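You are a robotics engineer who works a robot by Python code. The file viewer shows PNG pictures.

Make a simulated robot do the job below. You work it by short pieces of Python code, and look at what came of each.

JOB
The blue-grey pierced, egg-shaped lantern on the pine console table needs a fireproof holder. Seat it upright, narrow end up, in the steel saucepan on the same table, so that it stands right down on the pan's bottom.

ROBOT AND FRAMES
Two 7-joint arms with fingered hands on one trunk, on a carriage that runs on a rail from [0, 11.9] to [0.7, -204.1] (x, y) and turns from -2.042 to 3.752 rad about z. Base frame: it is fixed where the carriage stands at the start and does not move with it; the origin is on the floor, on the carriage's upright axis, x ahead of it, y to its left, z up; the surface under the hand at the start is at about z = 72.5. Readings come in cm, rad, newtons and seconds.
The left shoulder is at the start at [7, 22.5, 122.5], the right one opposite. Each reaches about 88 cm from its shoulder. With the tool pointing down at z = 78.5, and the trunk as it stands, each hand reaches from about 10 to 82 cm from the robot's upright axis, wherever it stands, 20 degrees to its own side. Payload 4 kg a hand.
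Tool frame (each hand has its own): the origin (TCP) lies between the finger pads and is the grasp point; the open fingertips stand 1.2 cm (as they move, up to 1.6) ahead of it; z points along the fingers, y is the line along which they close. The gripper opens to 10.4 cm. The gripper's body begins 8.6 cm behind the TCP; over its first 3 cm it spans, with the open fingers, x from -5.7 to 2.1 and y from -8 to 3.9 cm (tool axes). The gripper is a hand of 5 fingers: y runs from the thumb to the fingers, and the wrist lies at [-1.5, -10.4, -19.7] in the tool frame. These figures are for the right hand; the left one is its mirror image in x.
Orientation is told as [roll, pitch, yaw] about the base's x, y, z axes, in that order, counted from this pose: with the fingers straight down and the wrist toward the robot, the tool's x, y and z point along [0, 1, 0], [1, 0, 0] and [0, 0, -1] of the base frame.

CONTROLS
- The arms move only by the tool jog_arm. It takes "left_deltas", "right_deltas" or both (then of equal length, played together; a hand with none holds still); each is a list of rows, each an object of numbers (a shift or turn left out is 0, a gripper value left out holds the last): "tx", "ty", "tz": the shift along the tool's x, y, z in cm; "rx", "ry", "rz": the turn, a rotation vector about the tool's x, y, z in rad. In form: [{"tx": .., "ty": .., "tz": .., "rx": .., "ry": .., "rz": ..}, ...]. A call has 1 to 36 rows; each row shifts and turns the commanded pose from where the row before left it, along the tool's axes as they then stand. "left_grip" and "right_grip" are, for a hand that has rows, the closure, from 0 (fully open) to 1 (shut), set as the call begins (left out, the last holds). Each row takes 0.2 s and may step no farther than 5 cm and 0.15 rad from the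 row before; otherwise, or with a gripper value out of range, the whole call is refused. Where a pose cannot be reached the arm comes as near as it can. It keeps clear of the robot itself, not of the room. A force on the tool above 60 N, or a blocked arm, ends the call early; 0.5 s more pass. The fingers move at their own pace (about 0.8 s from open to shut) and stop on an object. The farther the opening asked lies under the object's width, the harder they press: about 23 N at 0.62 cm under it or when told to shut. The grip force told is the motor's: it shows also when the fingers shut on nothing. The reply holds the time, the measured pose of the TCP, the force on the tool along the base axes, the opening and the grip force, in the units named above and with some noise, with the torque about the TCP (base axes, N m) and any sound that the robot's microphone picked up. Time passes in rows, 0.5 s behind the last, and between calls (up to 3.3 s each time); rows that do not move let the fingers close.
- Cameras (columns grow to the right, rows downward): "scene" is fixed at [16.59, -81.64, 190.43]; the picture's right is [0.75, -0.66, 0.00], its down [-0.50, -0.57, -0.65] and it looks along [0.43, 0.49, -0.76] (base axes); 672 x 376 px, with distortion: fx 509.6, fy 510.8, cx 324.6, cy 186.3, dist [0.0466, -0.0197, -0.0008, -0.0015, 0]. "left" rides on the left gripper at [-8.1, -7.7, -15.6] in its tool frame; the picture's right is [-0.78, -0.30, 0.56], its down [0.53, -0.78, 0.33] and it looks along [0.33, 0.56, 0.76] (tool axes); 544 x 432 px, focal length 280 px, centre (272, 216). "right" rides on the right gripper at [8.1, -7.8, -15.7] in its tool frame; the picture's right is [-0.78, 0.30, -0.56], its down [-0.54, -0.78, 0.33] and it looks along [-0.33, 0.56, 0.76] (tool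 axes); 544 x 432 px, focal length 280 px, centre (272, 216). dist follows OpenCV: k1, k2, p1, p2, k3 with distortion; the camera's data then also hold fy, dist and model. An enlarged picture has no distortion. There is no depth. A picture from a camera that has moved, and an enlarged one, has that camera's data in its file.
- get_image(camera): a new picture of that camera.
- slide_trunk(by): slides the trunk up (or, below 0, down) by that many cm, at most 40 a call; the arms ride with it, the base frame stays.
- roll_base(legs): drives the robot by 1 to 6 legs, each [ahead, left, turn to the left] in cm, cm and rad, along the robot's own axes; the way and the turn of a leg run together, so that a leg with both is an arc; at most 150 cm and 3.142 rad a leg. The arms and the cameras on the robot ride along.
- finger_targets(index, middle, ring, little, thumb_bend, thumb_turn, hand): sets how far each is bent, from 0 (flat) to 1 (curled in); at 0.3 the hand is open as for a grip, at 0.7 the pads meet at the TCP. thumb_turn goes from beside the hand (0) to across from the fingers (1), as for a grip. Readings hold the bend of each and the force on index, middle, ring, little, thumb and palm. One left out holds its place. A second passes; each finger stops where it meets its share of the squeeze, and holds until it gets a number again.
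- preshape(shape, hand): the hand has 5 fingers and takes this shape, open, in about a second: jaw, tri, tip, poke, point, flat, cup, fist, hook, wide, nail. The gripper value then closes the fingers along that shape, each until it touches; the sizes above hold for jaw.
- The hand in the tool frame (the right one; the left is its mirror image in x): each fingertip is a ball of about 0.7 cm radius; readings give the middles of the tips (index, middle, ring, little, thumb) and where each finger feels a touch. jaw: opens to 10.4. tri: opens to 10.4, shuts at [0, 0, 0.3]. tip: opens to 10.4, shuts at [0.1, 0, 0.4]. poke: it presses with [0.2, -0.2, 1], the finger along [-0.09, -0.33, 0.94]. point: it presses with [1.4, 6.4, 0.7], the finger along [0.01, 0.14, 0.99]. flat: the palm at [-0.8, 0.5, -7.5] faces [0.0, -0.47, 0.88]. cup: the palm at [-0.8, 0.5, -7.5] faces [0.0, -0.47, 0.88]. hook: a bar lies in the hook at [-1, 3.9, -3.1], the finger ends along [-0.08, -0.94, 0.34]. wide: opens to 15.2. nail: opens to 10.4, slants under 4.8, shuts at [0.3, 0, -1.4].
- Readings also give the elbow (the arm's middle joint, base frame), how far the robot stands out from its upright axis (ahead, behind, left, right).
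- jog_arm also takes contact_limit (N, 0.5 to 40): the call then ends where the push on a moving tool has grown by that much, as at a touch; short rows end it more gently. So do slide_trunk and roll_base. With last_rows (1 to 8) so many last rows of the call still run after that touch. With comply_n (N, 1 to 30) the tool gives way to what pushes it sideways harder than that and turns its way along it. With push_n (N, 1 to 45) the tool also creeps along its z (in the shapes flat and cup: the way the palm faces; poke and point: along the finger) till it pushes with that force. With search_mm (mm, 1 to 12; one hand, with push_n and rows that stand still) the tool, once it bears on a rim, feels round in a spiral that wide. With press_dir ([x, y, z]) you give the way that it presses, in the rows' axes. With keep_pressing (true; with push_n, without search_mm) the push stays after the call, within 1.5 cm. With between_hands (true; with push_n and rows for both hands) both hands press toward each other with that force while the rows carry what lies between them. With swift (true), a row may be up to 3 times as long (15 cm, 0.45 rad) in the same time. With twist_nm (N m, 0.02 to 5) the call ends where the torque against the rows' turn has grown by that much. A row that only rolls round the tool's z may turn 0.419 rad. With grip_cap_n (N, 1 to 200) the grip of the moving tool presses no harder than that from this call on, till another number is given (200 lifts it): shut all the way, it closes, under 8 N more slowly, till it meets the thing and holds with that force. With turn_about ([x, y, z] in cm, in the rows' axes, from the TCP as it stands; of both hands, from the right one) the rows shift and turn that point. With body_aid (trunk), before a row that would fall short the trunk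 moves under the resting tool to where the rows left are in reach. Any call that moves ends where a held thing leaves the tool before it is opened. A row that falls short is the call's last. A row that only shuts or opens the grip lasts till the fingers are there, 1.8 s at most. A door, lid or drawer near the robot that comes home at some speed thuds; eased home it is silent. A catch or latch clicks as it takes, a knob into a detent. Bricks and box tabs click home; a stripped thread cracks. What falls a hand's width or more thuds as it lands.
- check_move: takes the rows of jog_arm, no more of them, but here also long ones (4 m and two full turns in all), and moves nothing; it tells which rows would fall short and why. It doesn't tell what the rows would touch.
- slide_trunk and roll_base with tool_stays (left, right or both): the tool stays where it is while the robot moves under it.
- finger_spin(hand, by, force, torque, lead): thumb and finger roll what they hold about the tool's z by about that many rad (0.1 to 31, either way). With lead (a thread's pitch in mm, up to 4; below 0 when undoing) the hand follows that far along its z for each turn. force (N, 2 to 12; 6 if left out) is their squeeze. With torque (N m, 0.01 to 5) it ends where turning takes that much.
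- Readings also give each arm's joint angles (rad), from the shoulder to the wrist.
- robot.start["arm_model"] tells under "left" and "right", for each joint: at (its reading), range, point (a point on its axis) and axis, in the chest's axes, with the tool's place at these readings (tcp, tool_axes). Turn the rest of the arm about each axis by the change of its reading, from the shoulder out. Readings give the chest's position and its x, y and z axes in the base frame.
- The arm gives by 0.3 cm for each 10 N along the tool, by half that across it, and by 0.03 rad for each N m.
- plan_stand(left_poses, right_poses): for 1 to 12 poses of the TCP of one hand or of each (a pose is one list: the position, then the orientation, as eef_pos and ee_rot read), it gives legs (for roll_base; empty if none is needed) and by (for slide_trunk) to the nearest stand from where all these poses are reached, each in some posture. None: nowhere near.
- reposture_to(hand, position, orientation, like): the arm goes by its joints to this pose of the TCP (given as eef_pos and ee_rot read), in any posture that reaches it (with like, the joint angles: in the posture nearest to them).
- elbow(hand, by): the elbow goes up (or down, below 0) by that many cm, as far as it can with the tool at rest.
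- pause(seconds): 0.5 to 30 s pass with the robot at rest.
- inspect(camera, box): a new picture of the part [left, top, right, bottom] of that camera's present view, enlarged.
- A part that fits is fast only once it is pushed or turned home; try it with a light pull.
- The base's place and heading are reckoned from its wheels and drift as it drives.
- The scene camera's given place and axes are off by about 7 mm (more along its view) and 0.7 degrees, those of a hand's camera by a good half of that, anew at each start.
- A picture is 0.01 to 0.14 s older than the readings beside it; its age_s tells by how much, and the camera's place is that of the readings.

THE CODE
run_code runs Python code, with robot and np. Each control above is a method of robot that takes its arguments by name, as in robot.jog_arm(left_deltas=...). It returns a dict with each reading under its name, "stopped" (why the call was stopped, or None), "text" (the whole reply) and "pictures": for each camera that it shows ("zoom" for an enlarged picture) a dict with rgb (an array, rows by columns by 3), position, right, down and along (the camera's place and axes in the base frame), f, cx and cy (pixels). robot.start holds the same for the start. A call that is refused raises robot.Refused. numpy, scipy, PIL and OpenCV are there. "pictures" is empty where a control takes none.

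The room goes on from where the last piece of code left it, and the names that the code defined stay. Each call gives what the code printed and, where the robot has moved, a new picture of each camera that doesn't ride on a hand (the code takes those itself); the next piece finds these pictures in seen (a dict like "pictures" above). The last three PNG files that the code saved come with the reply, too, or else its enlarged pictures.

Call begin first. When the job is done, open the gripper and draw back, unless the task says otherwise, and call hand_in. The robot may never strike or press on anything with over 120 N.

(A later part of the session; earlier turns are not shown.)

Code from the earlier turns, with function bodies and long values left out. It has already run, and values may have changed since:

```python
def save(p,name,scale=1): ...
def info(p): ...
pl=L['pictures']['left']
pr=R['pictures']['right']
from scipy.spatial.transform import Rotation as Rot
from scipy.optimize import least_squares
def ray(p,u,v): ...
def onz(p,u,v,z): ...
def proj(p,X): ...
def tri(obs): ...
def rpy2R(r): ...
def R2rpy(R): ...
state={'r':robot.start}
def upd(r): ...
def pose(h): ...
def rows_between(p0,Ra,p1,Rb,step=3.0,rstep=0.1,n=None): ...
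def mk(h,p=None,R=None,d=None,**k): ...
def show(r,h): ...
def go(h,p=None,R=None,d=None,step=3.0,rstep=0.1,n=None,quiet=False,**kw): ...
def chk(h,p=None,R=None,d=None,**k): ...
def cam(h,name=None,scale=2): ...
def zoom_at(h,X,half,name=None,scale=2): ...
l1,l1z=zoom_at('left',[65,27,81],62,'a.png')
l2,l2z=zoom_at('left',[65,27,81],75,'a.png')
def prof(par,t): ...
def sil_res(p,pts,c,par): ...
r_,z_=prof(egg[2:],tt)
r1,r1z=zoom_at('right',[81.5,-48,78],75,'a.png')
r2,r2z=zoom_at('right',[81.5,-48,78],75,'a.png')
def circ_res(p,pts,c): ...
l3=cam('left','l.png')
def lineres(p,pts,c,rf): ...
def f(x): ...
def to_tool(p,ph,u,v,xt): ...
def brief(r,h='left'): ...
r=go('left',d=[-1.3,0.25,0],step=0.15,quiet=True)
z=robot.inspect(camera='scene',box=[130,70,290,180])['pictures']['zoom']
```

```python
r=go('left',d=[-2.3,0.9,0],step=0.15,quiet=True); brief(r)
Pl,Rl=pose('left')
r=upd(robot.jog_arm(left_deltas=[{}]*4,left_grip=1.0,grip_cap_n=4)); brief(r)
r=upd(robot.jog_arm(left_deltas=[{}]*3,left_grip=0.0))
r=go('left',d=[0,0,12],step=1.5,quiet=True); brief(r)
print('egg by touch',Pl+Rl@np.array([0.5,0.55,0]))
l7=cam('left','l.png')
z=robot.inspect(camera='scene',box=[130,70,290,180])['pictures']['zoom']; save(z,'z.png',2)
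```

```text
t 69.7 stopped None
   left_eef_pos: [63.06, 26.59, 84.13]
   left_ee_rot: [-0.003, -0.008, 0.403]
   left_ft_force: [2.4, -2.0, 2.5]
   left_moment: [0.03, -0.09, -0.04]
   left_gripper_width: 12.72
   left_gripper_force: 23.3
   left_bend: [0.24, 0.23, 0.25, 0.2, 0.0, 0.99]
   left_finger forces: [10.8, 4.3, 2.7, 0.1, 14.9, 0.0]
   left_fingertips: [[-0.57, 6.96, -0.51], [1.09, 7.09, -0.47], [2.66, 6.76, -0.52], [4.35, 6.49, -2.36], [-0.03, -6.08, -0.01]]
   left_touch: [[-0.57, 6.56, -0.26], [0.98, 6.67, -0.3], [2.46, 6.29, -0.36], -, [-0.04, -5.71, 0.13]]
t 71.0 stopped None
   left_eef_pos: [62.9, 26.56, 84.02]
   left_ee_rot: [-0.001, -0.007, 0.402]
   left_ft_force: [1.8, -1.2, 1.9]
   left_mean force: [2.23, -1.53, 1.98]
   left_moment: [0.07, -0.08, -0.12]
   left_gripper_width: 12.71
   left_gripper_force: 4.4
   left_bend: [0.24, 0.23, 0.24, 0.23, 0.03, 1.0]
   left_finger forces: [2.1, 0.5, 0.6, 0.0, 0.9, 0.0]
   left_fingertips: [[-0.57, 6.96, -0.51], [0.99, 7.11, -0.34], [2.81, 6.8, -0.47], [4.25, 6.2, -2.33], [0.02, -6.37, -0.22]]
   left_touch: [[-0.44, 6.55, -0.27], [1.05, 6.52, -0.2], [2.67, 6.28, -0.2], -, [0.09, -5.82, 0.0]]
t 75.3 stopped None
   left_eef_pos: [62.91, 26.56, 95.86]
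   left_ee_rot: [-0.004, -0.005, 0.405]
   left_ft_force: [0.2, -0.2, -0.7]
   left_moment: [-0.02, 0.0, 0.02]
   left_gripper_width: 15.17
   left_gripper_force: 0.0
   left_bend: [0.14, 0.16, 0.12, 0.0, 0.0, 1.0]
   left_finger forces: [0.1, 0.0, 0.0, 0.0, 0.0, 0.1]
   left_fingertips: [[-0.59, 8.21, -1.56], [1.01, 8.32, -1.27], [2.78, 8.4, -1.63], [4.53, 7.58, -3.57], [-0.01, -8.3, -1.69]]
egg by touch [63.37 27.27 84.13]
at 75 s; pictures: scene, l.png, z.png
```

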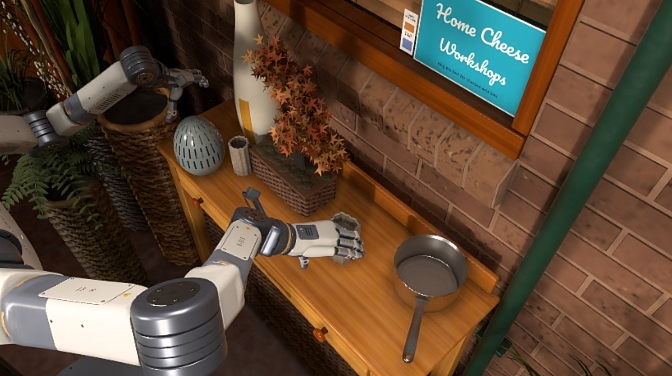

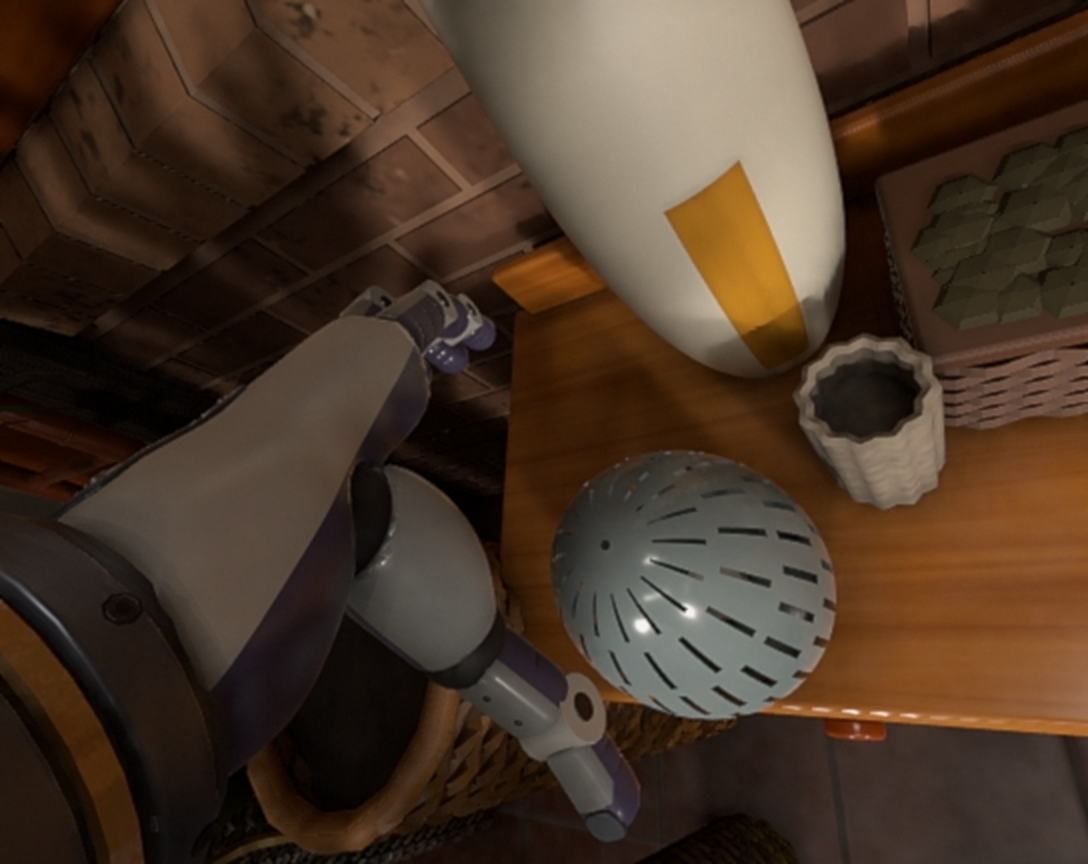

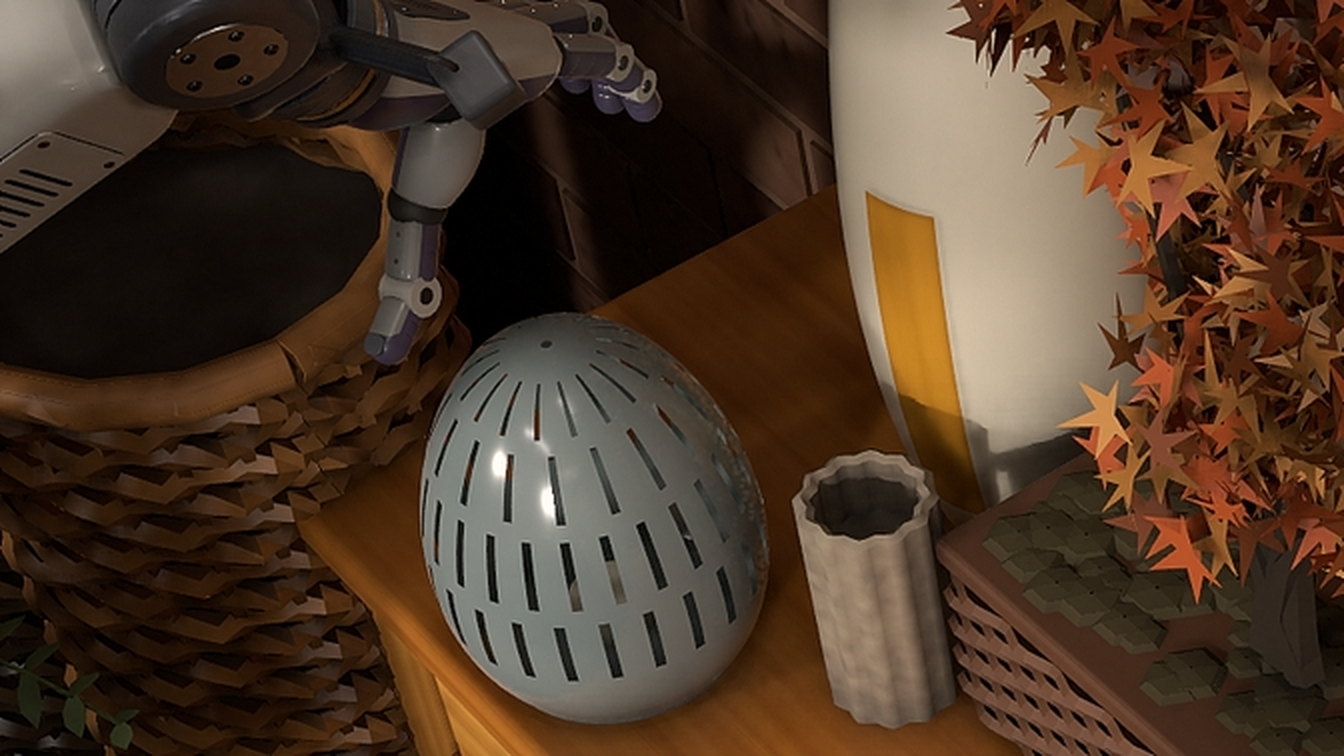

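```python
print('egg top vision',onz(l7,605/2,544/2,90.05))
tipdata={}
for b in [0.0,0.1,0.2,0.3,0.4,0.5]:
    r=upd(robot.finger_targets(hand='right',index=b,middle=b,ring=b,little=b,thumb_bend=0.0,thumb_turn=0.0))
    print(b,r['right_bend'],r['right_fingertips']); tipdata[b]=np.array(r['right_fingertips'])
    if b==0.3: 
        rr=cam('right','r.png'); z=robot.inspect(camera='scene',box=[230,170,390,290])['pictures']['zoom']; save(z,'z.png',2)
for sh in ['flat','cup','hook']:
    r=upd(robot.preshape(shape=sh,hand='right')); print(sh,r['right_bend'],r['right_fingertips'])
print('grey pot',tri([(r1,108/2,348/2),(pr,395/2,441/2)]),tri([(r1,48/2,124/2),(pr,400/2,287/2),(r2,30/2,335/2)]),tri([(r1,100/2,248/2),(pr,448/2,388/2),(r2,165/2,447/2)]))
print('basket rim',[onz(l1,u/2,v/2,75) for u,v in [(520,690),(400,840),(330,700)]])
```

```text
egg top vision [63.69 27.41 90.05]
0.0 [0.21, 0.07, 0.01, 0.06, 0.11, 0.71] [[0.92, 7.09, -0.31], [-1.07, 9.69, -1.23], [-3.29, 9.67, -2.27], [-5.17, 7.26, -3.22], [4.13, -7.48, -1.12]]
0.1 [0.11, 0.1, 0.1, 0.09, 0.12, 0.36] [[0.9, 8.23, -1.02], [-1.0, 9.17, -0.71], [-3.14, 8.66, -1.35], [-4.97, 7.08, -3.01], [8.53, -6.53, -4.27]]
0.2 [0.2, 0.2, 0.2, 0.19, 0.0, 0.08] [[0.72, 7.14, -0.38], [-1.08, 7.64, 0.06], [-2.94, 7.38, -0.58], [-4.62, 6.32, -2.49], [10.63, -4.76, -8.75]]
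0.3 [0.31, 0.3, 0.3, 0.29, 0.0, 0.01] [[0.58, 5.74, 0.27], [-1.04, 5.85, 0.36], [-2.77, 5.86, 0.0], [-4.44, 5.74, -1.87], [10.71, -4.64, -9.03]]
0.4 [0.29, 0.4, 0.4, 0.39, 0.0, 0.01] [[0.55, 5.98, 0.19], [-1.09, 4.53, 0.47], [-2.78, 4.72, -0.02], [-4.29, 4.73, -1.46], [10.71, -4.64, -9.03]]
0.5 [0.46, 0.5, 0.5, 0.41, 0.0, 0.01] [[0.57, 3.66, 0.53], [-1.2, 3.24, 0.37], [-2.74, 3.38, 0.05], [-4.45, 4.54, -1.38], [10.71, -4.64, -9.03]]
flat [0.02, 0.02, 0.03, 0.04, 0.32, 0.03] [[1.2, 9.46, -2.17], [-1.08, 10.37, -1.74], [-3.18, 9.51, -2.09], [-5.42, 7.41, -3.47], [4.59, 5.45, -4.71]]
cup [0.0, 0.0, 0.0, 0.0, 0.32, 0.12] [[1.88, 9.79, -2.94], [-0.97, 10.77, -2.03], [-3.71, 9.75, -2.39], [-6.28, 7.54, -3.84], [5.26, 4.42, -3.74]]
hook [0.56, 0.48, 0.56, 0.61, 0.34, 0.12] [[0.82, 3.49, -1.45], [-1.02, 4.03, -0.84], [-2.78, 3.3, -1.46], [-4.8, 2.76, -2.83], [5.0, 5.02, -4.33]]
grey pot (array([ 70.1 , -29.74,  72.46]), [array([ 0.1, -0.2]), array([-0.1,  0.2])]) (array([ 75.86, -22.67,  83.55]), [array([ 0.1, -0.2]), array([-0.2,  0.6]), array([-0.1, -0.8])]) (array([ 70.49, -29.31,  83.68]), [array([-0.7,  1.1]), array([-1.6, -0.5]), array([ 3.1, -1.6])])
basket rim [array([55.34, 48.22, 75.  ]), array([47.89, 66.12, 75.  ]), array([63.89, 74.53, 75.  ])]
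at 86 s; pictures: scene, r.png, z.png
```

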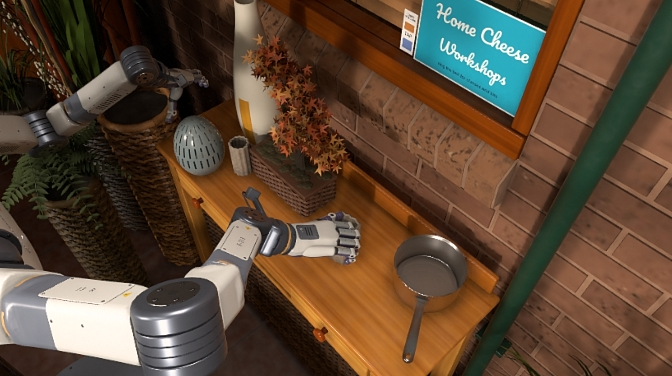

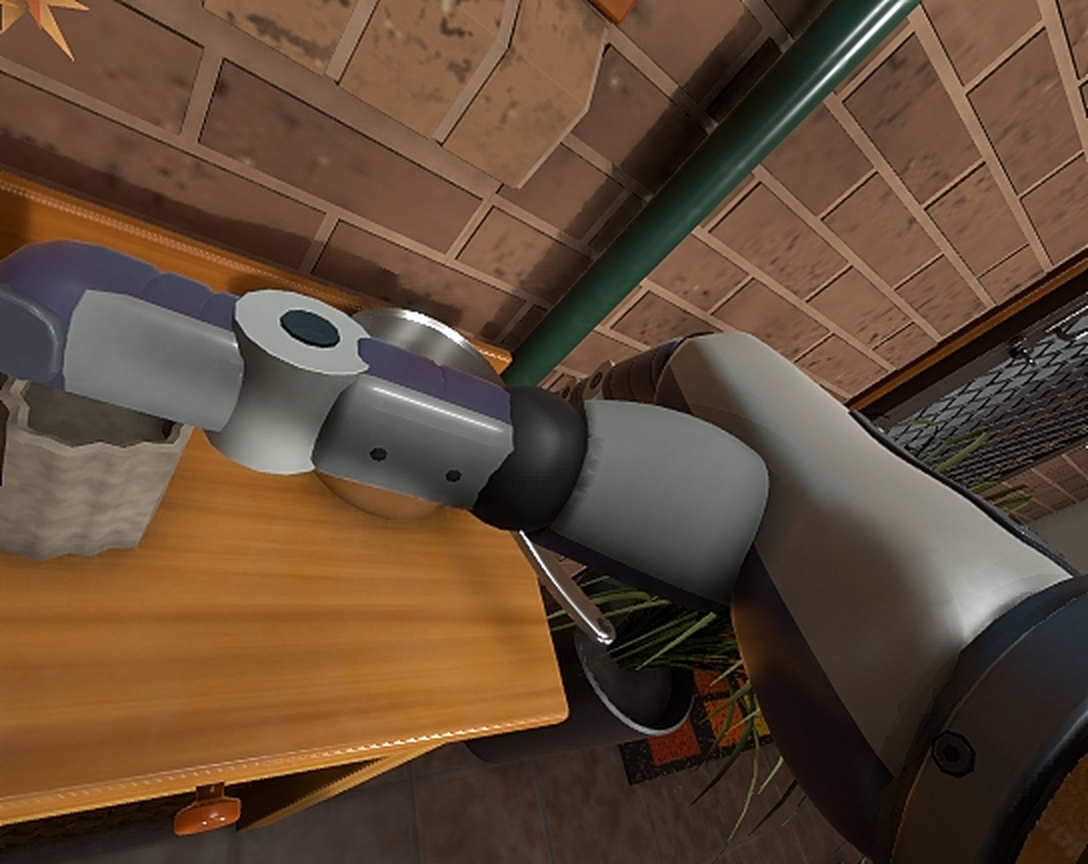

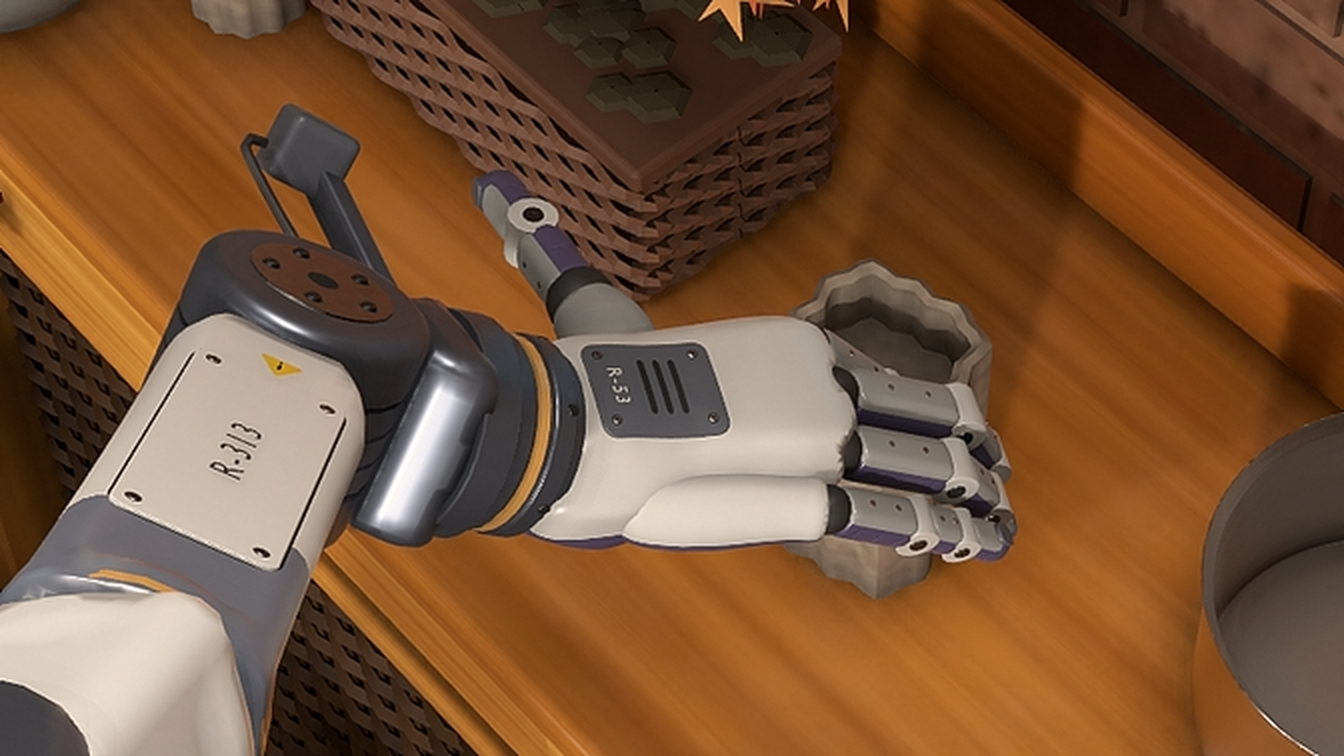

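```python
print('leaf',tri([(l1,680/2,30/2),(pl,545/2,25/2),(l2,803/2,42/2),(l3,740/2,42/2)]))
print('leaf2',tri([(l1,878/2,20/2),(pl,805/2,12/2),(l2,1005/2,5/2),(l3,932/2,27/2)]))
print('leaf tip',tri([(pr,446/2,153/2),(r2,72/2,62/2)]))
TB={0:([0.11,0.2,0.3,0.46],np.array([(0.9,8.23,-1.02),(0.72,7.14,-0.38),(0.58,5.76,0.27),(0.57,3.66,0.55)])),
    1:([0.1,0.2,0.3,0.4,0.5],np.array([(-1,9.17,-0.71),(-1.08,7.64,0.06),(-1.06,5.88,0.36),(-1.09,4.53,0.47),(-1.15,3.24,0.40)])),
    2:([0.1,0.2,0.3,0.4,0.5],np.array([(-3.14,8.66,-1.35),(-2.94,7.38,-0.58),(-2.78,5.9,0),(-2.78,4.72,0.0),(-2.74,3.38,0.05)]))}
def tip(i,b): return np.array([np.interp(b,TB[i][0],TB[i][1][:,k]) for k in range(3)])
MCP=np.array([(0.7,3.1,-8.0),(-1.2,3.4,-8.3),(-3.0,3.2,-8.3)])
WR=np.array([-1.5,-10.4,-19.7])
def eggdist(P):
    rr=np.hypot(P[0],P[1]); dd=np.hypot(r_-rr,z_-P[2]); i=dd.argmin()
    return dd[i]*np.sign(rr-np.interp(P[2],z_,r_))
def Rgb(g,b,psi=0):
    T=np.array([[1,0,0],[0,np.cos(g),np.sin(g)],[0,-np.sin(g),np.cos(g)]]).T
    B=np.array([[np.sin(b),0,np.cos(b)],[np.cos(b),0,-np.sin(b)],[0,1,0]]).T
    return Rot.from_euler('z',psi).as_matrix()@B@T.T
def design(back,zt,lev):
    def f(x):
        R=Rgb(*x[:3]); P=x[3:6]; T=[P+R@tip(i,x[6+i]) for i in range(3)]
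        res=[5*(eggdist(t)-0.62) for t in T]
        res+= [3*np.mean([t[0] for t in T])]
        res+= [1.0*(t[2]-zt) for t in T]+[3*min(0,t[2]-zt) for t in T]
        w=P+R@WR; res+=[2*max(0,w[0]+back)]
        for i in range(3):
            c=R@(tip(i,x[6+i])-MCP[i]); res+=[0.5*max(0,np.hypot(c[0],c[2])-lev), 3*(x[6+i]-0.3)]
        return res
    s=least_squares(f,[0.3,0.9,0,-3,-6,86,0.25,0.3,0.35]); x=s.x
    R=Rgb(*x[:3]); P=x[3:6]
    print('g,b,psi',np.degrees(x[:3]),'P',P,'bends',x[6:],'wrist',P+R@WR)
    for i in range(3):
        t=P+R@tip(i,x[6+i]); c=R@(tip(i,x[6+i])-MCP[i]); print('  ',t,round(eggdist(t),2),'lever',round(np.hypot(c[0],c[2]),1),'MCP',P+R@MCP[i])
    for nm,q in [('little.3',(-4.44,5.74,-1.87)),('little.7',(-4.2,1,-1.2)),('littlePIP',(-4.5,4.8,-5.2)),('palm',(-0.8,0.5,-7.5)),('thumb',(5,5,-4.3)),('cam',(8.1,-7.8,-15.7))]:
        t=P+R@np.array(q); print('  ',nm,t,round(eggdist(t),1))
    return x
xa=design(13.5,82.2,5.5)
xb=design(13.0,82.2,6.5)
```

```text
leaf (array([80.45,  7.63, 98.66]), [array([ 1.7, -0.5]), array([-2.5, -1.3]), array([0.2, 0.4]), array([-0.2,  0.9])])
leaf2 (array([76.4 , -1.33, 93.06]), [array([-1.6,  0.4]), array([-0.8, -0.8]), array([ 2.5, -1.9]), array([-0.1,  1.4])])
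leaf tip (array([ 67.71, -22.34, 102.79]), [array([12.7,  6.8]), array([-32.6, -10. ])])
g,b,psi [23.82 54.66 -3.95] P [-1.09 -6.   86.01] bends [0.47 0.43 0.5 ] wrist [-13.35 -19.01  99.39]
   [ 1.37 -7.15 83.43] 0.81 lever 4.3 MCP [ -1.34 -14.58  86.74]
   [ 0.2  -7.35 82.14] 0.55 lever 4.5 MCP [ -2.83 -14.87  85.51]
   [-1.62 -7.29 81.89] 0.6 lever 3.9 MCP [ -4.39 -14.68  84.62]
   little.3 [-2.39 -9.95 79.78] 3.0
   little.7 [-4.36 -7.28 83.23] 1.9
   littlePIP [ -3.89 -12.52  81.54] 6.1
   palm [ -3.71 -12.9   87.65] 8.0
   thumb [  4.2  -12.34  86.59] 7.3
   cam [ -3.05 -17.11 101.69] 19.0
g,b,psi [20.38 58.36 -7.79] P [-0.9  -6.12 86.25] bends [0.46 0.42 0.5 ] wrist [-12.81 -19.47  99.61]
   [ 1.36 -7.19 83.47] 0.86 lever 4.1 MCP [ -1.41 -14.71  86.52]
   [ 0.18 -7.33 82.14] 0.53 lever 4.5 MCP [ -2.98 -14.88  85.37]
   [-1.71 -7.15 82.1 ] 0.54 lever 3.8 MCP [ -4.58 -14.59  84.58]
   little.3 [-2.7  -9.66 79.9 ] 2.9
   little.7 [-4.37 -7.13 83.61] 1.9
   littlePIP [ -4.19 -12.28  81.6 ] 6.0
   palm [ -3.67 -13.01  87.66] 8.1
   thumb [  4.19 -12.64  86.16] 7.4
   cam [ -2.34 -18.03 101.38] 19.4
at 86 s; pictures: none, as the robot has not moved
```

```python
from scipy.interpolate import CubicSpline
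cs=CubicSpline(z_[20:-20:6],r_[20:-20:6])
eggdist0=eggdist
def eggdist(P):
    if 73<P[2]<87 and np.hypot(P[0],P[1])<9.5:
        z=P[2]
        for k in range(3):
            sl=cs(z,1); d=(np.hypot(P[0],P[1])-cs(z)-sl*(P[2]-z))/np.hypot(1,sl); z=P[2]+d*sl/np.hypot(1,sl)
        return float(d)
    return eggdist0(P)
PF=[[np.polyfit(TB[i][0],TB[i][1][:,k],2) for k in range(3)] for i in range(3)]
def tip(i,b): return np.array([np.polyval(PF[i][k],b) for k in range(3)])
def design(back,zt,lev,wb=3):
    def f(x):
        R=Rgb(*x[:3]); P=x[3:6]; T=[P+R@tip(i,x[6+i]) for i in range(3)]
        res=[8*(eggdist(t)-0.62) for t in T]
        res+= [3*np.mean([t[0] for t in T])]
        res+= [1.0*(t[2]-zt) for t in T]+[3*min(0,t[2]-zt) for t in T]
        w=P+R@WR; res+=[2*max(0,w[0]+back)]
        for i in range(3):
            c=R@(tip(i,x[6+i])-MCP[i]); res+=[0.5*max(0,np.hypot(c[0],c[2])-lev), wb*(x[6+i]-0.33)]
        return res
    s=least_squares(f,[0.3,0.9,0,-3,-6,86,0.27,0.3,0.35]); x=s.x
    R=Rgb(*x[:3]); P=x[3:6]
    print('g,b,psi',np.degrees(x[:3]),'P',P,'bends',x[6:],'wrist',P+R@WR)
    for i in range(3):
        t=P+R@tip(i,x[6+i]); c=R@(tip(i,x[6+i])-MCP[i]); print('  ',t,round(eggdist(t),2),'lever',round(np.hypot(c[0],c[2]),1),'MCP',P+R@MCP[i])
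    for nm,q in [('little.3',(-4.44,5.74,-1.87)),('little.7',(-4.2,1,-1.2)),('littlePIP',(-4.5,4.8,-5.2)),('palm',(-0.8,0.5,-7.5)),('thumb',(5,5,-4.3)),('cam',(8.1,-7.8,-15.7))]:
        t=P+R@np.array(q); print('  ',nm,t,round(eggdist(t),1))
    return x
xa=design(13.5,82.2,5.5)
xb=design(13.0,82.2,6.5,8)
xc=design(12.0,82.2,5.5,5)
```

```text
g,b,psi [38.63 53.66  8.7 ] P [-1.68 -4.9  86.17] bends [0.38 0.36 0.48] wrist [-13.49 -15.71 101.74]
   [ 1.45 -6.98 83.32] 0.64 lever 6.1 MCP [ -1.39 -13.14  88.66]
   [ 0.38 -7.4  82.08] 0.59 lever 6.3 MCP [ -2.81 -13.78  87.5 ]
   [-1.82 -7.2  82.2 ] 0.63 lever 5.0 MCP [ -4.35 -13.89  86.56]
   little.3 [ -2.51 -10.13  80.87] 3.4
   little.7 [-4.77 -6.95 83.66] 2.0
   littlePIP [ -3.9  -12.38  83.1 ] 6.2
   palm [ -3.9  -11.48  89.16] 7.4
   thumb [  4.   -10.59  88.15] 6.3
   cam [ -3.42 -12.65 103.78] 17.7
g,b,psi [42.1  56.71 11.43] P [-2.   -4.19 86.57] bends [0.33 0.31 0.41] wrist [-12.97 -14.21 103.24]
   [ 1.43 -6.98 83.32] 0.63 lever 6.9 MCP [ -1.49 -12.27  89.51]
   [ 0.3  -7.41 82.13] 0.61 lever 7.1 MCP [ -2.95 -12.99  88.45]
   [-1.78 -7.21 82.15] 0.62 lever 6.1 MCP [ -4.53 -13.18  87.59]
   little.3 [-2.99 -9.73 81.62] 3.2
   little.7 [-5.17 -6.42 84.32] 2.0
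   littlePIP [ -4.25 -11.87  84.04] 6.1
   palm [ -3.99 -10.61  90.02] 7.1
   thumb [ 3.84 -9.69 88.62] 5.7
   cam [ -2.87 -10.92 104.65] 17.5
g,b,psi [34.51 58.45  6.23] P [-1.58 -4.81 86.77] bends [0.36 0.33 0.42] wrist [-11.99 -16.34 102.8 ]
   [ 1.44 -6.99 83.32] 0.64 lever 6.1 MCP [ -1.11 -13.15  88.82]
   [ 0.32 -7.4  82.08] 0.59 lever 6.4 MCP [ -2.63 -13.74  87.76]
   [-1.74 -7.22 82.22] 0.63 lever 5.4 MCP [ -4.26 -13.8   86.96]
   little.3 [-2.91 -9.77 81.31] 3.2
   little.7 [-4.89 -6.73 84.44] 2.1
   littlePIP [ -4.11 -12.13  83.55] 6.2
   palm [ -3.55 -11.52  89.62] 7.6
   thumb [  4.23 -10.59  87.95] 6.3
   cam [ -1.76 -13.39 104.06] 18.2
at 86 s; pictures: none, as the robot has not moved
```

```python
xs=design(13.2,82.1,5.5,5)
RR=Rgb(*xs[:3]); PR=xs[3:6].copy(); BEND=xs[6:].copy()
My=np.diag([1,-1,1.]); Mx=np.diag([-1,1,1.])
RL=My@RR@Mx; PL=My@PR
print(R2rpy(RR),R2rpy(RL),PR,PL)
def hp(h,c,dz=0,out=0):
    s=1 if h=='left' else -1
    P=(PL if h=='left' else PR)+np.array([c[0],c[1]+s*out,dz]); R=RL if h=='left' else RR
    return P,R
def plist(h,c,dz=0,out=0):
    P,R=hp(h,c,dz,out); return [float(v) for v in P]+[float(v) for v in R2rpy(R)]
EG=np.array([63.4,27.25]); PC=np.array([82.3,-48.0])
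print(robot.plan_stand(left_poses=[plist('left',EG,0,3),plist('left',EG,0),plist('left',EG,13)],right_poses=[plist('right',EG,0,3),plist('right',EG,0),plist('right',EG,13)])['text'])
print(robot.plan_stand(left_poses=[plist('left',PC,0,3),plist('left',PC,0),plist('left',PC,13)],right_poses=[plist('right',PC,0,3),plist('right',PC,0),plist('right',PC,13)])['text'])
AM=robot.start['arm_model']
def fk(h,q):
    m=AM[h]; R=np.eye(3); t=np.zeros(3); pts=[]
    for i in range(7):
        a=np.array(m['axis'][i]); p=np.array(m['point'][i]); pts.append(R@p+t)
        Ri=Rot.from_rotvec(a*(q[i]-m['at'][i])).as_matrix()
        t=R@(p-Ri@p)+t; R=R@Ri
    return R@np.array(m['tcp'])+t, R@np.array(m['tool_axes']).T, np.array(pts)
def ik(h,P,R,q0,w=0.02):
    lo,hi=np.array(AM[h]['range']).T
    def f(q):
        p,Rq,_=fk(h,q); return np.r_[(p-P),20*Rot.from_matrix(Rq@R.T).as_rotvec(),w*(q-q0)]
    s=least_squares(f,np.clip(q0,lo+.02,hi-.02),bounds=(lo+.01,hi-.01)); return s.x,np.linalg.norm(s.fun[:6])
r=state['r']; print(fk('right',r['right_joint angles'])[0]+r['chest position'],r['right_eef_pos'])
for nm,c,ch in [('pick',EG,[0,11,122.5]),('pick',EG,[0,11,112]),('pan',PC,[0.2,-48,112]),('pan',PC,[0.2,-48,105])]:
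    for h in ['left','right']:
        P,R=hp(h,c)
        for q0 in [np.array([0.5,0.6,-0.3,1.4,0,0,0.]),np.array([0.5,0.6,-0.3,1.4,0,-0.8,1.5]),np.array([0.5,0.6,-0.3,1.4,0,-0.8,-1.5])]:
            q,e=ik(h,P-ch,R,q0); print(nm,ch[2],h,q,round(e,2),'elbow',fk(h,q)[2][3]+ch)
```

```text
g,b,psi [35.64 54.    9.12] P [-2.   -4.87 86.51] bends [0.35 0.33 0.44] wrist [-13.18 -16.75 101.75]
   [ 1.41 -7.   83.28] 0.64 lever 6.0 MCP [ -1.36 -13.18  88.65]
   [ 0.38 -7.42 81.99] 0.59 lever 6.3 MCP [ -2.78 -13.84  87.48]
   [-1.8  -7.23 82.09] 0.63 lever 5.1 MCP [ -4.33 -13.97  86.55]
   little.3 [-2.7  -9.91 81.  ] 3.2
   little.7 [-5.04 -6.94 83.95] 2.2
   littlePIP [ -3.97 -12.3   83.16] 6.2
   palm [ -3.92 -11.65  89.24] 7.6
   thumb [  3.92 -10.41  88.18] 6.1
   cam [ -3.21 -13.39 103.8 ] 18.1
[ 0.89  0.72 -0.72] [-0.89  0.72  0.72] [-2.   -4.87 86.51] [-2.    4.87 86.51]
legs: [[-0.04, 11.92, 0.0]]
by: 0.0
legs: None
by: None
[ 57.83 -38.02  99.86] [57.87, -37.9, 99.94]
pick 122.5 left [ 0.34  0.22  0.08  1.59  0.64 -1.41  1.28] 0.0 elbow [19.81 41.19 91.9 ]
pick 122.5 left [ 0.35  0.48 -0.2   1.59  0.84 -1.23  1.49] 0.0 elbow [19.3  48.92 94.73]
pick 122.5 left [ 0.79  0.94 -1.1   1.59 -1.95  0.72 -1.28] 0.0 elbow [ 23.01  59.84 108.01]
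pick 122.5 right [ 0.38 -0.39 -0.21  1.42 -0.03 -1.23  1.57] 0.0 elbow [20.28  1.86 94.13]
pick 122.5 right [ 0.47 -0.15 -0.5   1.42  0.17 -1.21  1.85] 0.0 elbow [23.59 -5.3  93.41]
pick 122.5 right [ 1.56  0.11 -2.22  1.42  0.79 -0.51 -2.99] 0.0 elbow [ 40.96 -13.56 120.85]
pick 112 left [ 0.48  0.22  0.12  1.74  0.62 -1.69  1.39] 0.0 elbow [24.03 41.02 83.48]
pick 112 left [ 0.49  0.52 -0.16  1.74  0.88 -1.46  1.63] 0.0 elbow [22.57 50.19 86.72]
pick 112 left [ 0.95  1.02 -1.06  1.74 -1.87  0.91 -1.19] 0.0 elbow [ 23.33  61.52 101.6 ]
pick 112 right [ 0.51 -0.39 -0.27  1.57 -0.01 -1.5   1.67] 0.0 elbow [23.84  1.96 85.64]
pick 112 right [ 0.59 -0.18 -0.48  1.57  0.2  -1.48  1.91] 0.0 elbow [27.09 -4.52 85.4 ]
pick 112 right [ 1.89  0.08 -2.32  1.57  1.07 -0.44 -2.99] 0.0 elbow [ 39.72 -12.6  121.39]
pan 112 left [ 1.05 -0.12  0.06  0.74  0.28 -1.22  1.33] 0.0 elbow [ 37.45 -29.48  96.87]
pan 112 left [ 1.05 -0.03 -0.18  0.74  0.48 -1.18  1.43] 0.0 elbow [ 37.7  -26.87  96.91]
pan 112 left [ 1.48  0.26 -1.78  0.74 -1.28  0.68 -1.45] 0.0 elbow [ 40.39 -18.67 108.59]
pan 112 right [ 1.05 -0.12  0.06  0.74  0.28 -1.22  1.33] 0.0 elbow [ 37.45 -66.52  96.88]
pan 112 right [ 1.05 -0.03 -0.18  0.74  0.48 -1.18  1.43] 0.0 elbow [ 37.7  -69.12  96.92]
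pan 112 right [ 1.48  0.26 -1.78  0.74 -1.28  0.68 -1.45] 0.0 elbow [ 40.39 -77.31 108.58]
pan 105 left [ 1.13 -0.13  0.06  0.81  0.26 -1.36  1.39] 0.0 elbow [ 38.51 -29.66  92.26]
pan 105 left [ 1.13 -0.02 -0.19  0.81  0.48 -1.32  1.49] 0.0 elbow [ 38.79 -26.66  92.33]
pan 105 left [ 1.59  0.29 -1.76  0.81 -1.3   0.77 -1.38] 0.0 elbow [ 40.31 -17.55 105.32]
pan 105 right [ 1.13 -0.13  0.06  0.81  0.26 -1.35  1.39] 0.0 elbow [ 38.51 -66.33  92.27]
pan 105 right [ 1.13 -0.02 -0.19  0.81  0.48 -1.32  1.49] 0.0 elbow [ 38.79 -69.33  92.34]
pan 105 right [ 1.59  0.29 -1.76  0.81 -1.3   0.77 -1.38] 0.0 elbow [ 40.32 -78.43 105.31]
at 86 s; pictures: scene
```

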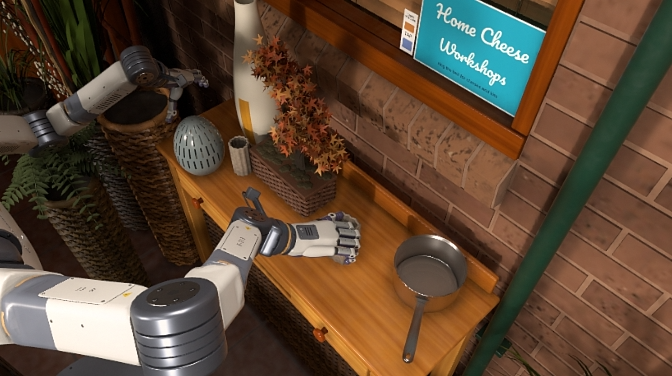

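```python
for c in [(82.3,-48),(80,-48),(78,-48)]:
    for dz in [0,13]:
        t=robot.plan_stand(left_poses=[plist('left',c,dz)],right_poses=[plist('right',c,dz)])['text']
        print(c,dz,t.replace('\n',' '))
print(robot.plan_stand(left_poses=[plist('left',PC,0)])['text'])
```

```text
(82.3, -48) 0 legs: [[0.16, -44.65, 0.0]] by: -20.0
(82.3, -48) 13 legs: [[0.16, -44.65, 0.0]] by: -10.0
(80, -48) 0 legs: [[0.16, -44.65, 0.0]] by: -20.0
(80, -48) 13 legs: [[0.16, -44.65, 0.0]] by: -10.0
(78, -48) 0 legs: [[0.16, -45.13, 0.0]] by: -20.0
(78, -48) 13 legs: [[0.16, -45.13, 0.0]] by: -10.0
legs: [[0.05, -14.65, 0.0], [0.0, 0.0, -1.047]]
by: -10.0
at 86 s; pictures: scene
```

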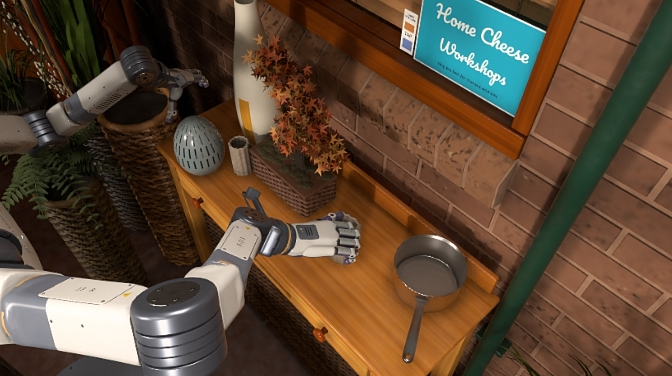

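```python
sc=robot.get_image(camera='scene')['pictures']['scene']
print('fern base',onz(sc,118,288,0),'basket base',onz(sc,178,252,0))
for z in [50,60,70,80,90]: print(z,'fern ctr',onz(sc,58,168,z),'basket rim ctr',onz(sc,135,108,z))
print('basket rim near',tri([(l1,520/2,690/2),(l3,540/2,745/2)]))
r=go('left',p=[50,27,108],R=[0,-0.1,0.2],quiet=True); show(r,'left')
r=go('right',p=[46,-30,108],R=[0,-0.1,0],quiet=True); show(r,'right')
for h in ['left','right']:
    r=upd(robot.preshape(shape='jaw',hand=h))
    for k in range(2):
        r=upd(robot.finger_targets(hand=h,index=0.35,middle=0.33,ring=0.44,little=0.6,thumb_bend=0.25,thumb_turn=0.1))
    print(h,r[h+'_bend'],r[h+'_fingertips'],r[h+'_finger forces'])
print([tip(i,BEND[i]) for i in range(3)])
save(cam('right'),'r.png',2)
```

```text
fern base [23.23 56.65  0.  ] basket base [51.05 55.81  0.  ]
50 fern ctr [28.22 81.25 50.  ] basket rim ctr [65.67 93.54 50.  ]
60 fern ctr [27.39 69.65 60.  ] basket rim ctr [62.17 81.07 60.  ]
70 fern ctr [26.56 58.05 70.  ] basket rim ctr [58.68 68.59 70.  ]
80 fern ctr [25.73 46.45 80.  ] basket rim ctr [55.18 56.12 80.  ]
90 fern ctr [24.91 34.85 90.  ] basket rim ctr [51.69 43.64 90.  ]
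basket rim near (array([58.57, 58.38, 61.26]), [array([-2. ,  1.2]), array([ 2.3, -1.1])])
t 87.7 stopped None
  left eef_pos [49.88, 27.2, 107.95]
  left ee_rot [0.007, -0.103, 0.196]
  left ft_force [0.3, -0.3, 0.0]
  left moment [0.0, 0.02, -0.03]
  left gripper_width 15.17
  left gripper_force 0.0
  left bend [0.14, 0.16, 0.12, 0.0, 0.0, 1.0]
  left finger forces [0.0, 0.1, 0.0, 0.0, 0.1, 0.0]
  left joint angles [0.682, 0.728, -0.3, 2.29, 0.59, -1.965, 0.787]
  left elbow [24.85, 44.55, 103.78]
t 89.6 stopped None
  right eef_pos [46.01, -29.99, 107.95]
  right ee_rot [-0.002, -0.103, 0.004]
  right ft_force [-0.6, -0.3, 0.7]
  right moment [0.01, 0.01, 0.0]
  right gripper_width 3.98
  right gripper_force 0.1
  right bend [0.59, 0.53, 0.58, 0.67, 0.76, 0.14]
  right finger forces [0.0, 0.1, 0.1, 0.1, 0.0, 0.0]
  right joint angles [-0.237, 1.984, 0.22, 2.379, 1.086, -0.867, 1.241]
  right elbow [12.02, -53.86, 135.73]
left [0.3, 0.33, 0.38, 0.44, 0.29, 0.87] [[-0.6, 5.96, 0.22], [1.06, 5.5, 0.43], [2.81, 4.91, 0.18], [4.76, 4.24, -1.25], [-1.61, -6.5, -0.07]] [0.0, 0.1, 0.0, 0.1, 0.1, 0.0]
right [0.35, 0.33, 0.44, 0.6, 0.35, 0.36] [[0.59, 5.25, 0.42], [-1.21, 5.5, 0.43], [-2.76, 4.21, 0.07], [-4.27, 2.16, -1.15], [8.8, -5.24, -3.86]] [0.1, 0.0, 0.1, 0.1, 0.0, 0.1]
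[array([0.56, 5.11, 0.41]), array([-1.08,  5.59,  0.44]), array([-2.74,  4.2 ,  0.1 ])]
at 97 s; pictures: scene, r.png
```

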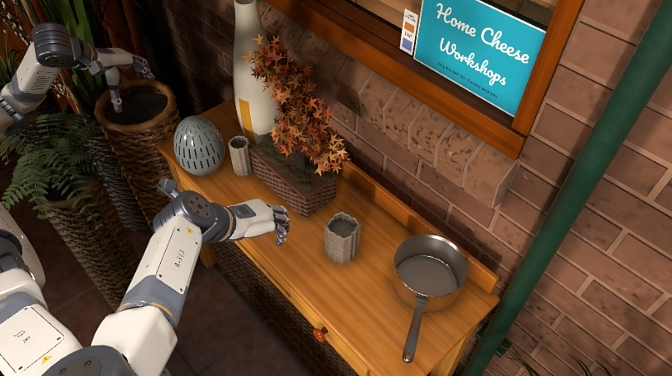

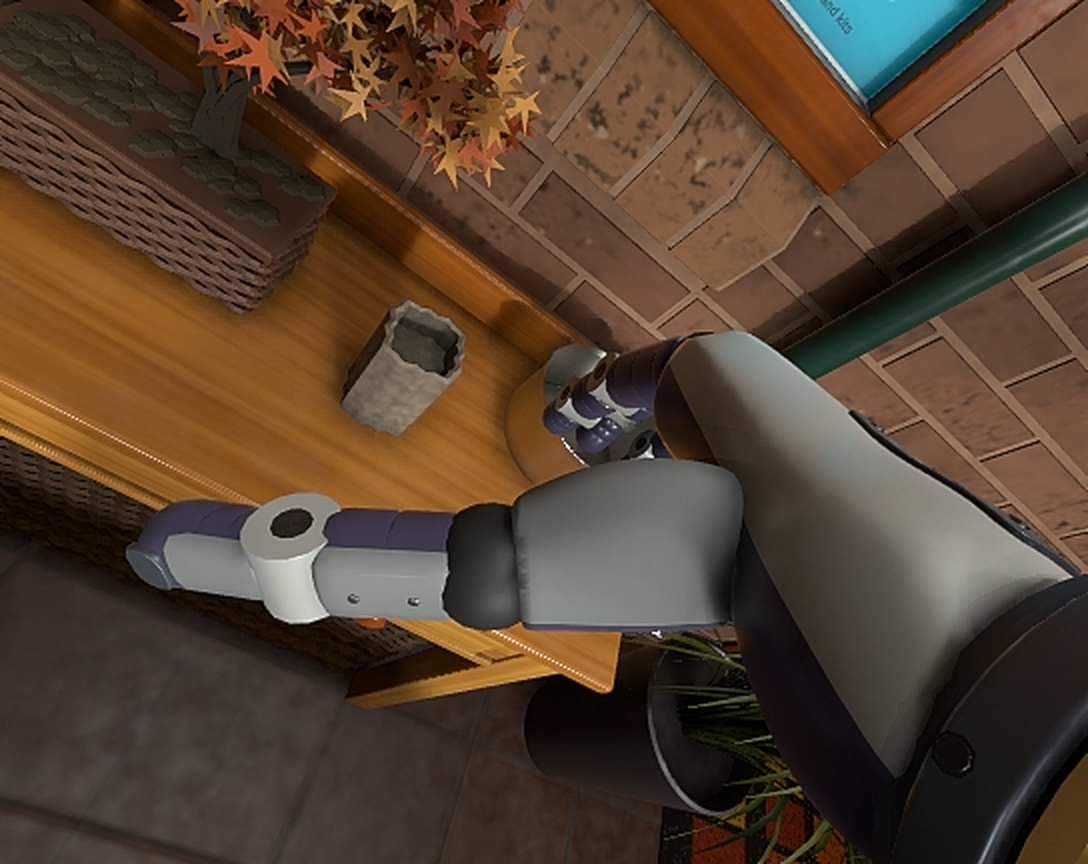

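```python
print('leaf tip',tri([(pr,446/2,153/2),(cam('right'),457/2,187/2)]))
for h in ['left','right']:
    for k in range(3):
        r=upd(robot.finger_targets(hand=h,index=0.35,middle=0.33,ring=0.44,little=0.6,thumb_bend=0.25,thumb_turn=0.55))
    print(h,r[h+'_bend'],r[h+'_fingertips'],r[h+'_finger forces'])
    P,R=hp(h,(0,0))
    for t in r[h+'_fingertips']: q=P+R@np.array(t); print('   ',q,round(eggdist(q),2))
save(cam('right'),'r.png',2)
```

```text
leaf tip (array([ 69.51, -21.1 , 101.06]), [array([0.2, 0.5]), array([-0.1, -0.3])])
left [0.31, 0.33, 0.4, 0.45, 0.33, 0.65] [[-0.58, 5.87, 0.29], [1.06, 5.5, 0.43], [2.72, 4.55, 0.19], [4.8, 4.0, -1.12], [-4.97, -6.39, -1.06]] [0.0, 0.0, 0.0, 0.0, 0.0, 0.1]
    [ 1.84  7.48 82.85] 1.06
    [ 0.35  7.39 82.06] 0.57
    [-1.56  7.33 81.83] 0.62
    [-3.81  8.45 81.58] 2.31
    [-1.85  1.95 94.13] 4.26
right [0.35, 0.33, 0.44, 0.6, 0.33, 0.54] [[0.59, 5.25, 0.42], [-1.21, 5.5, 0.43], [-2.76, 4.21, 0.07], [-4.27, 2.29, -1.24], [6.47, -6.09, -1.77]] [0.0, 0.0, 0.1, 0.0, 0.0, 0.1]
    [ 1.52 -7.06 83.2 ] 0.69
    [ 0.23 -7.41 81.98] 0.57
    [-1.81 -7.27 82.08] 0.67
    [-4.38 -7.63 83.08] 2.17
    [-0.63 -2.52 95.15] 5.21
at 105 s; pictures: scene, r.png
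```

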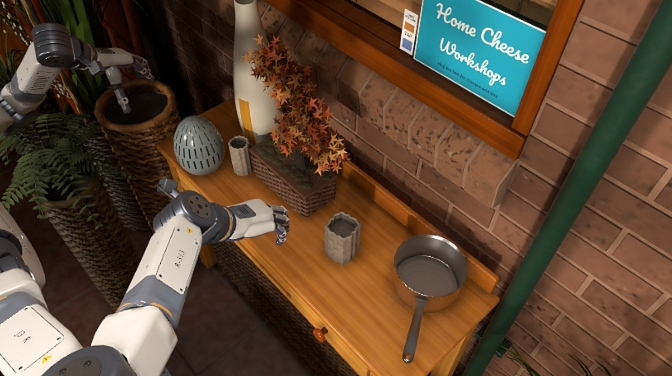

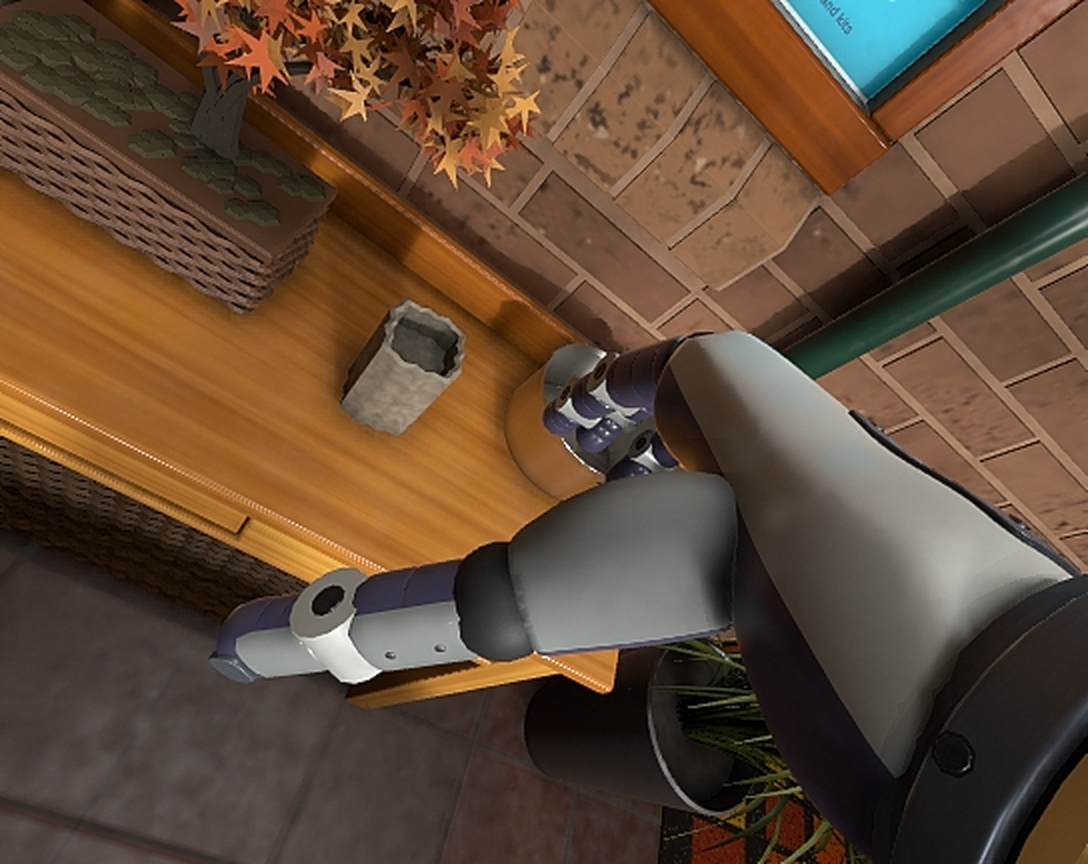

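```python
r=upd(robot.jog_arm(left_deltas=[{}],grip_cap_n=200))
for k in range(2):
    r=upd(robot.finger_targets(hand='left',index=0.35,middle=0.33,ring=0.44,little=0.6,thumb_bend=0.25,thumb_turn=0.55))
print(r['left_bend'],r['left_fingertips'])
r=go('right',p=[46,-30,104],R=[0,-0.55,0.15],quiet=True)
f1=cam('right','a.png')
r=go('right',p=[56,-42,104],R=[0,-0.55,0.75],quiet=True)
f2=cam('right','b.png'); print(info(f1),info(f2))
```

```text
[0.31, 0.33, 0.43, 0.6, 0.33, 0.54] [[-0.58, 5.87, 0.29], [1.06, 5.5, 0.43], [2.8, 4.29, 0.16], [4.26, 2.21, -1.16], [-6.43, -6.1, -1.76]]
{'position': array([ 30.1 , -24.2 , 113.49]), 'right': array([ 0.08, -0.77,  0.63]), 'down': array([-0.41, -0.6 , -0.69]), 'along': array([ 0.91, -0.2 , -0.37]), 'f': 280.3, 'cx': 272.0, 'cy': 216.0, 'age_s': 0.043} {'position': array([ 39.72, -46.32, 113.4 ]), 'right': array([ 0.5 , -0.59,  0.63]), 'down': array([ 0.01, -0.72, -0.69]), 'along': array([ 0.87,  0.35, -0.35]), 'f': 280.3, 'cx': 272.0, 'cy': 216.0, 'age_s': 0.049}
at 111 s; pictures: scene, a.png, b.png
```

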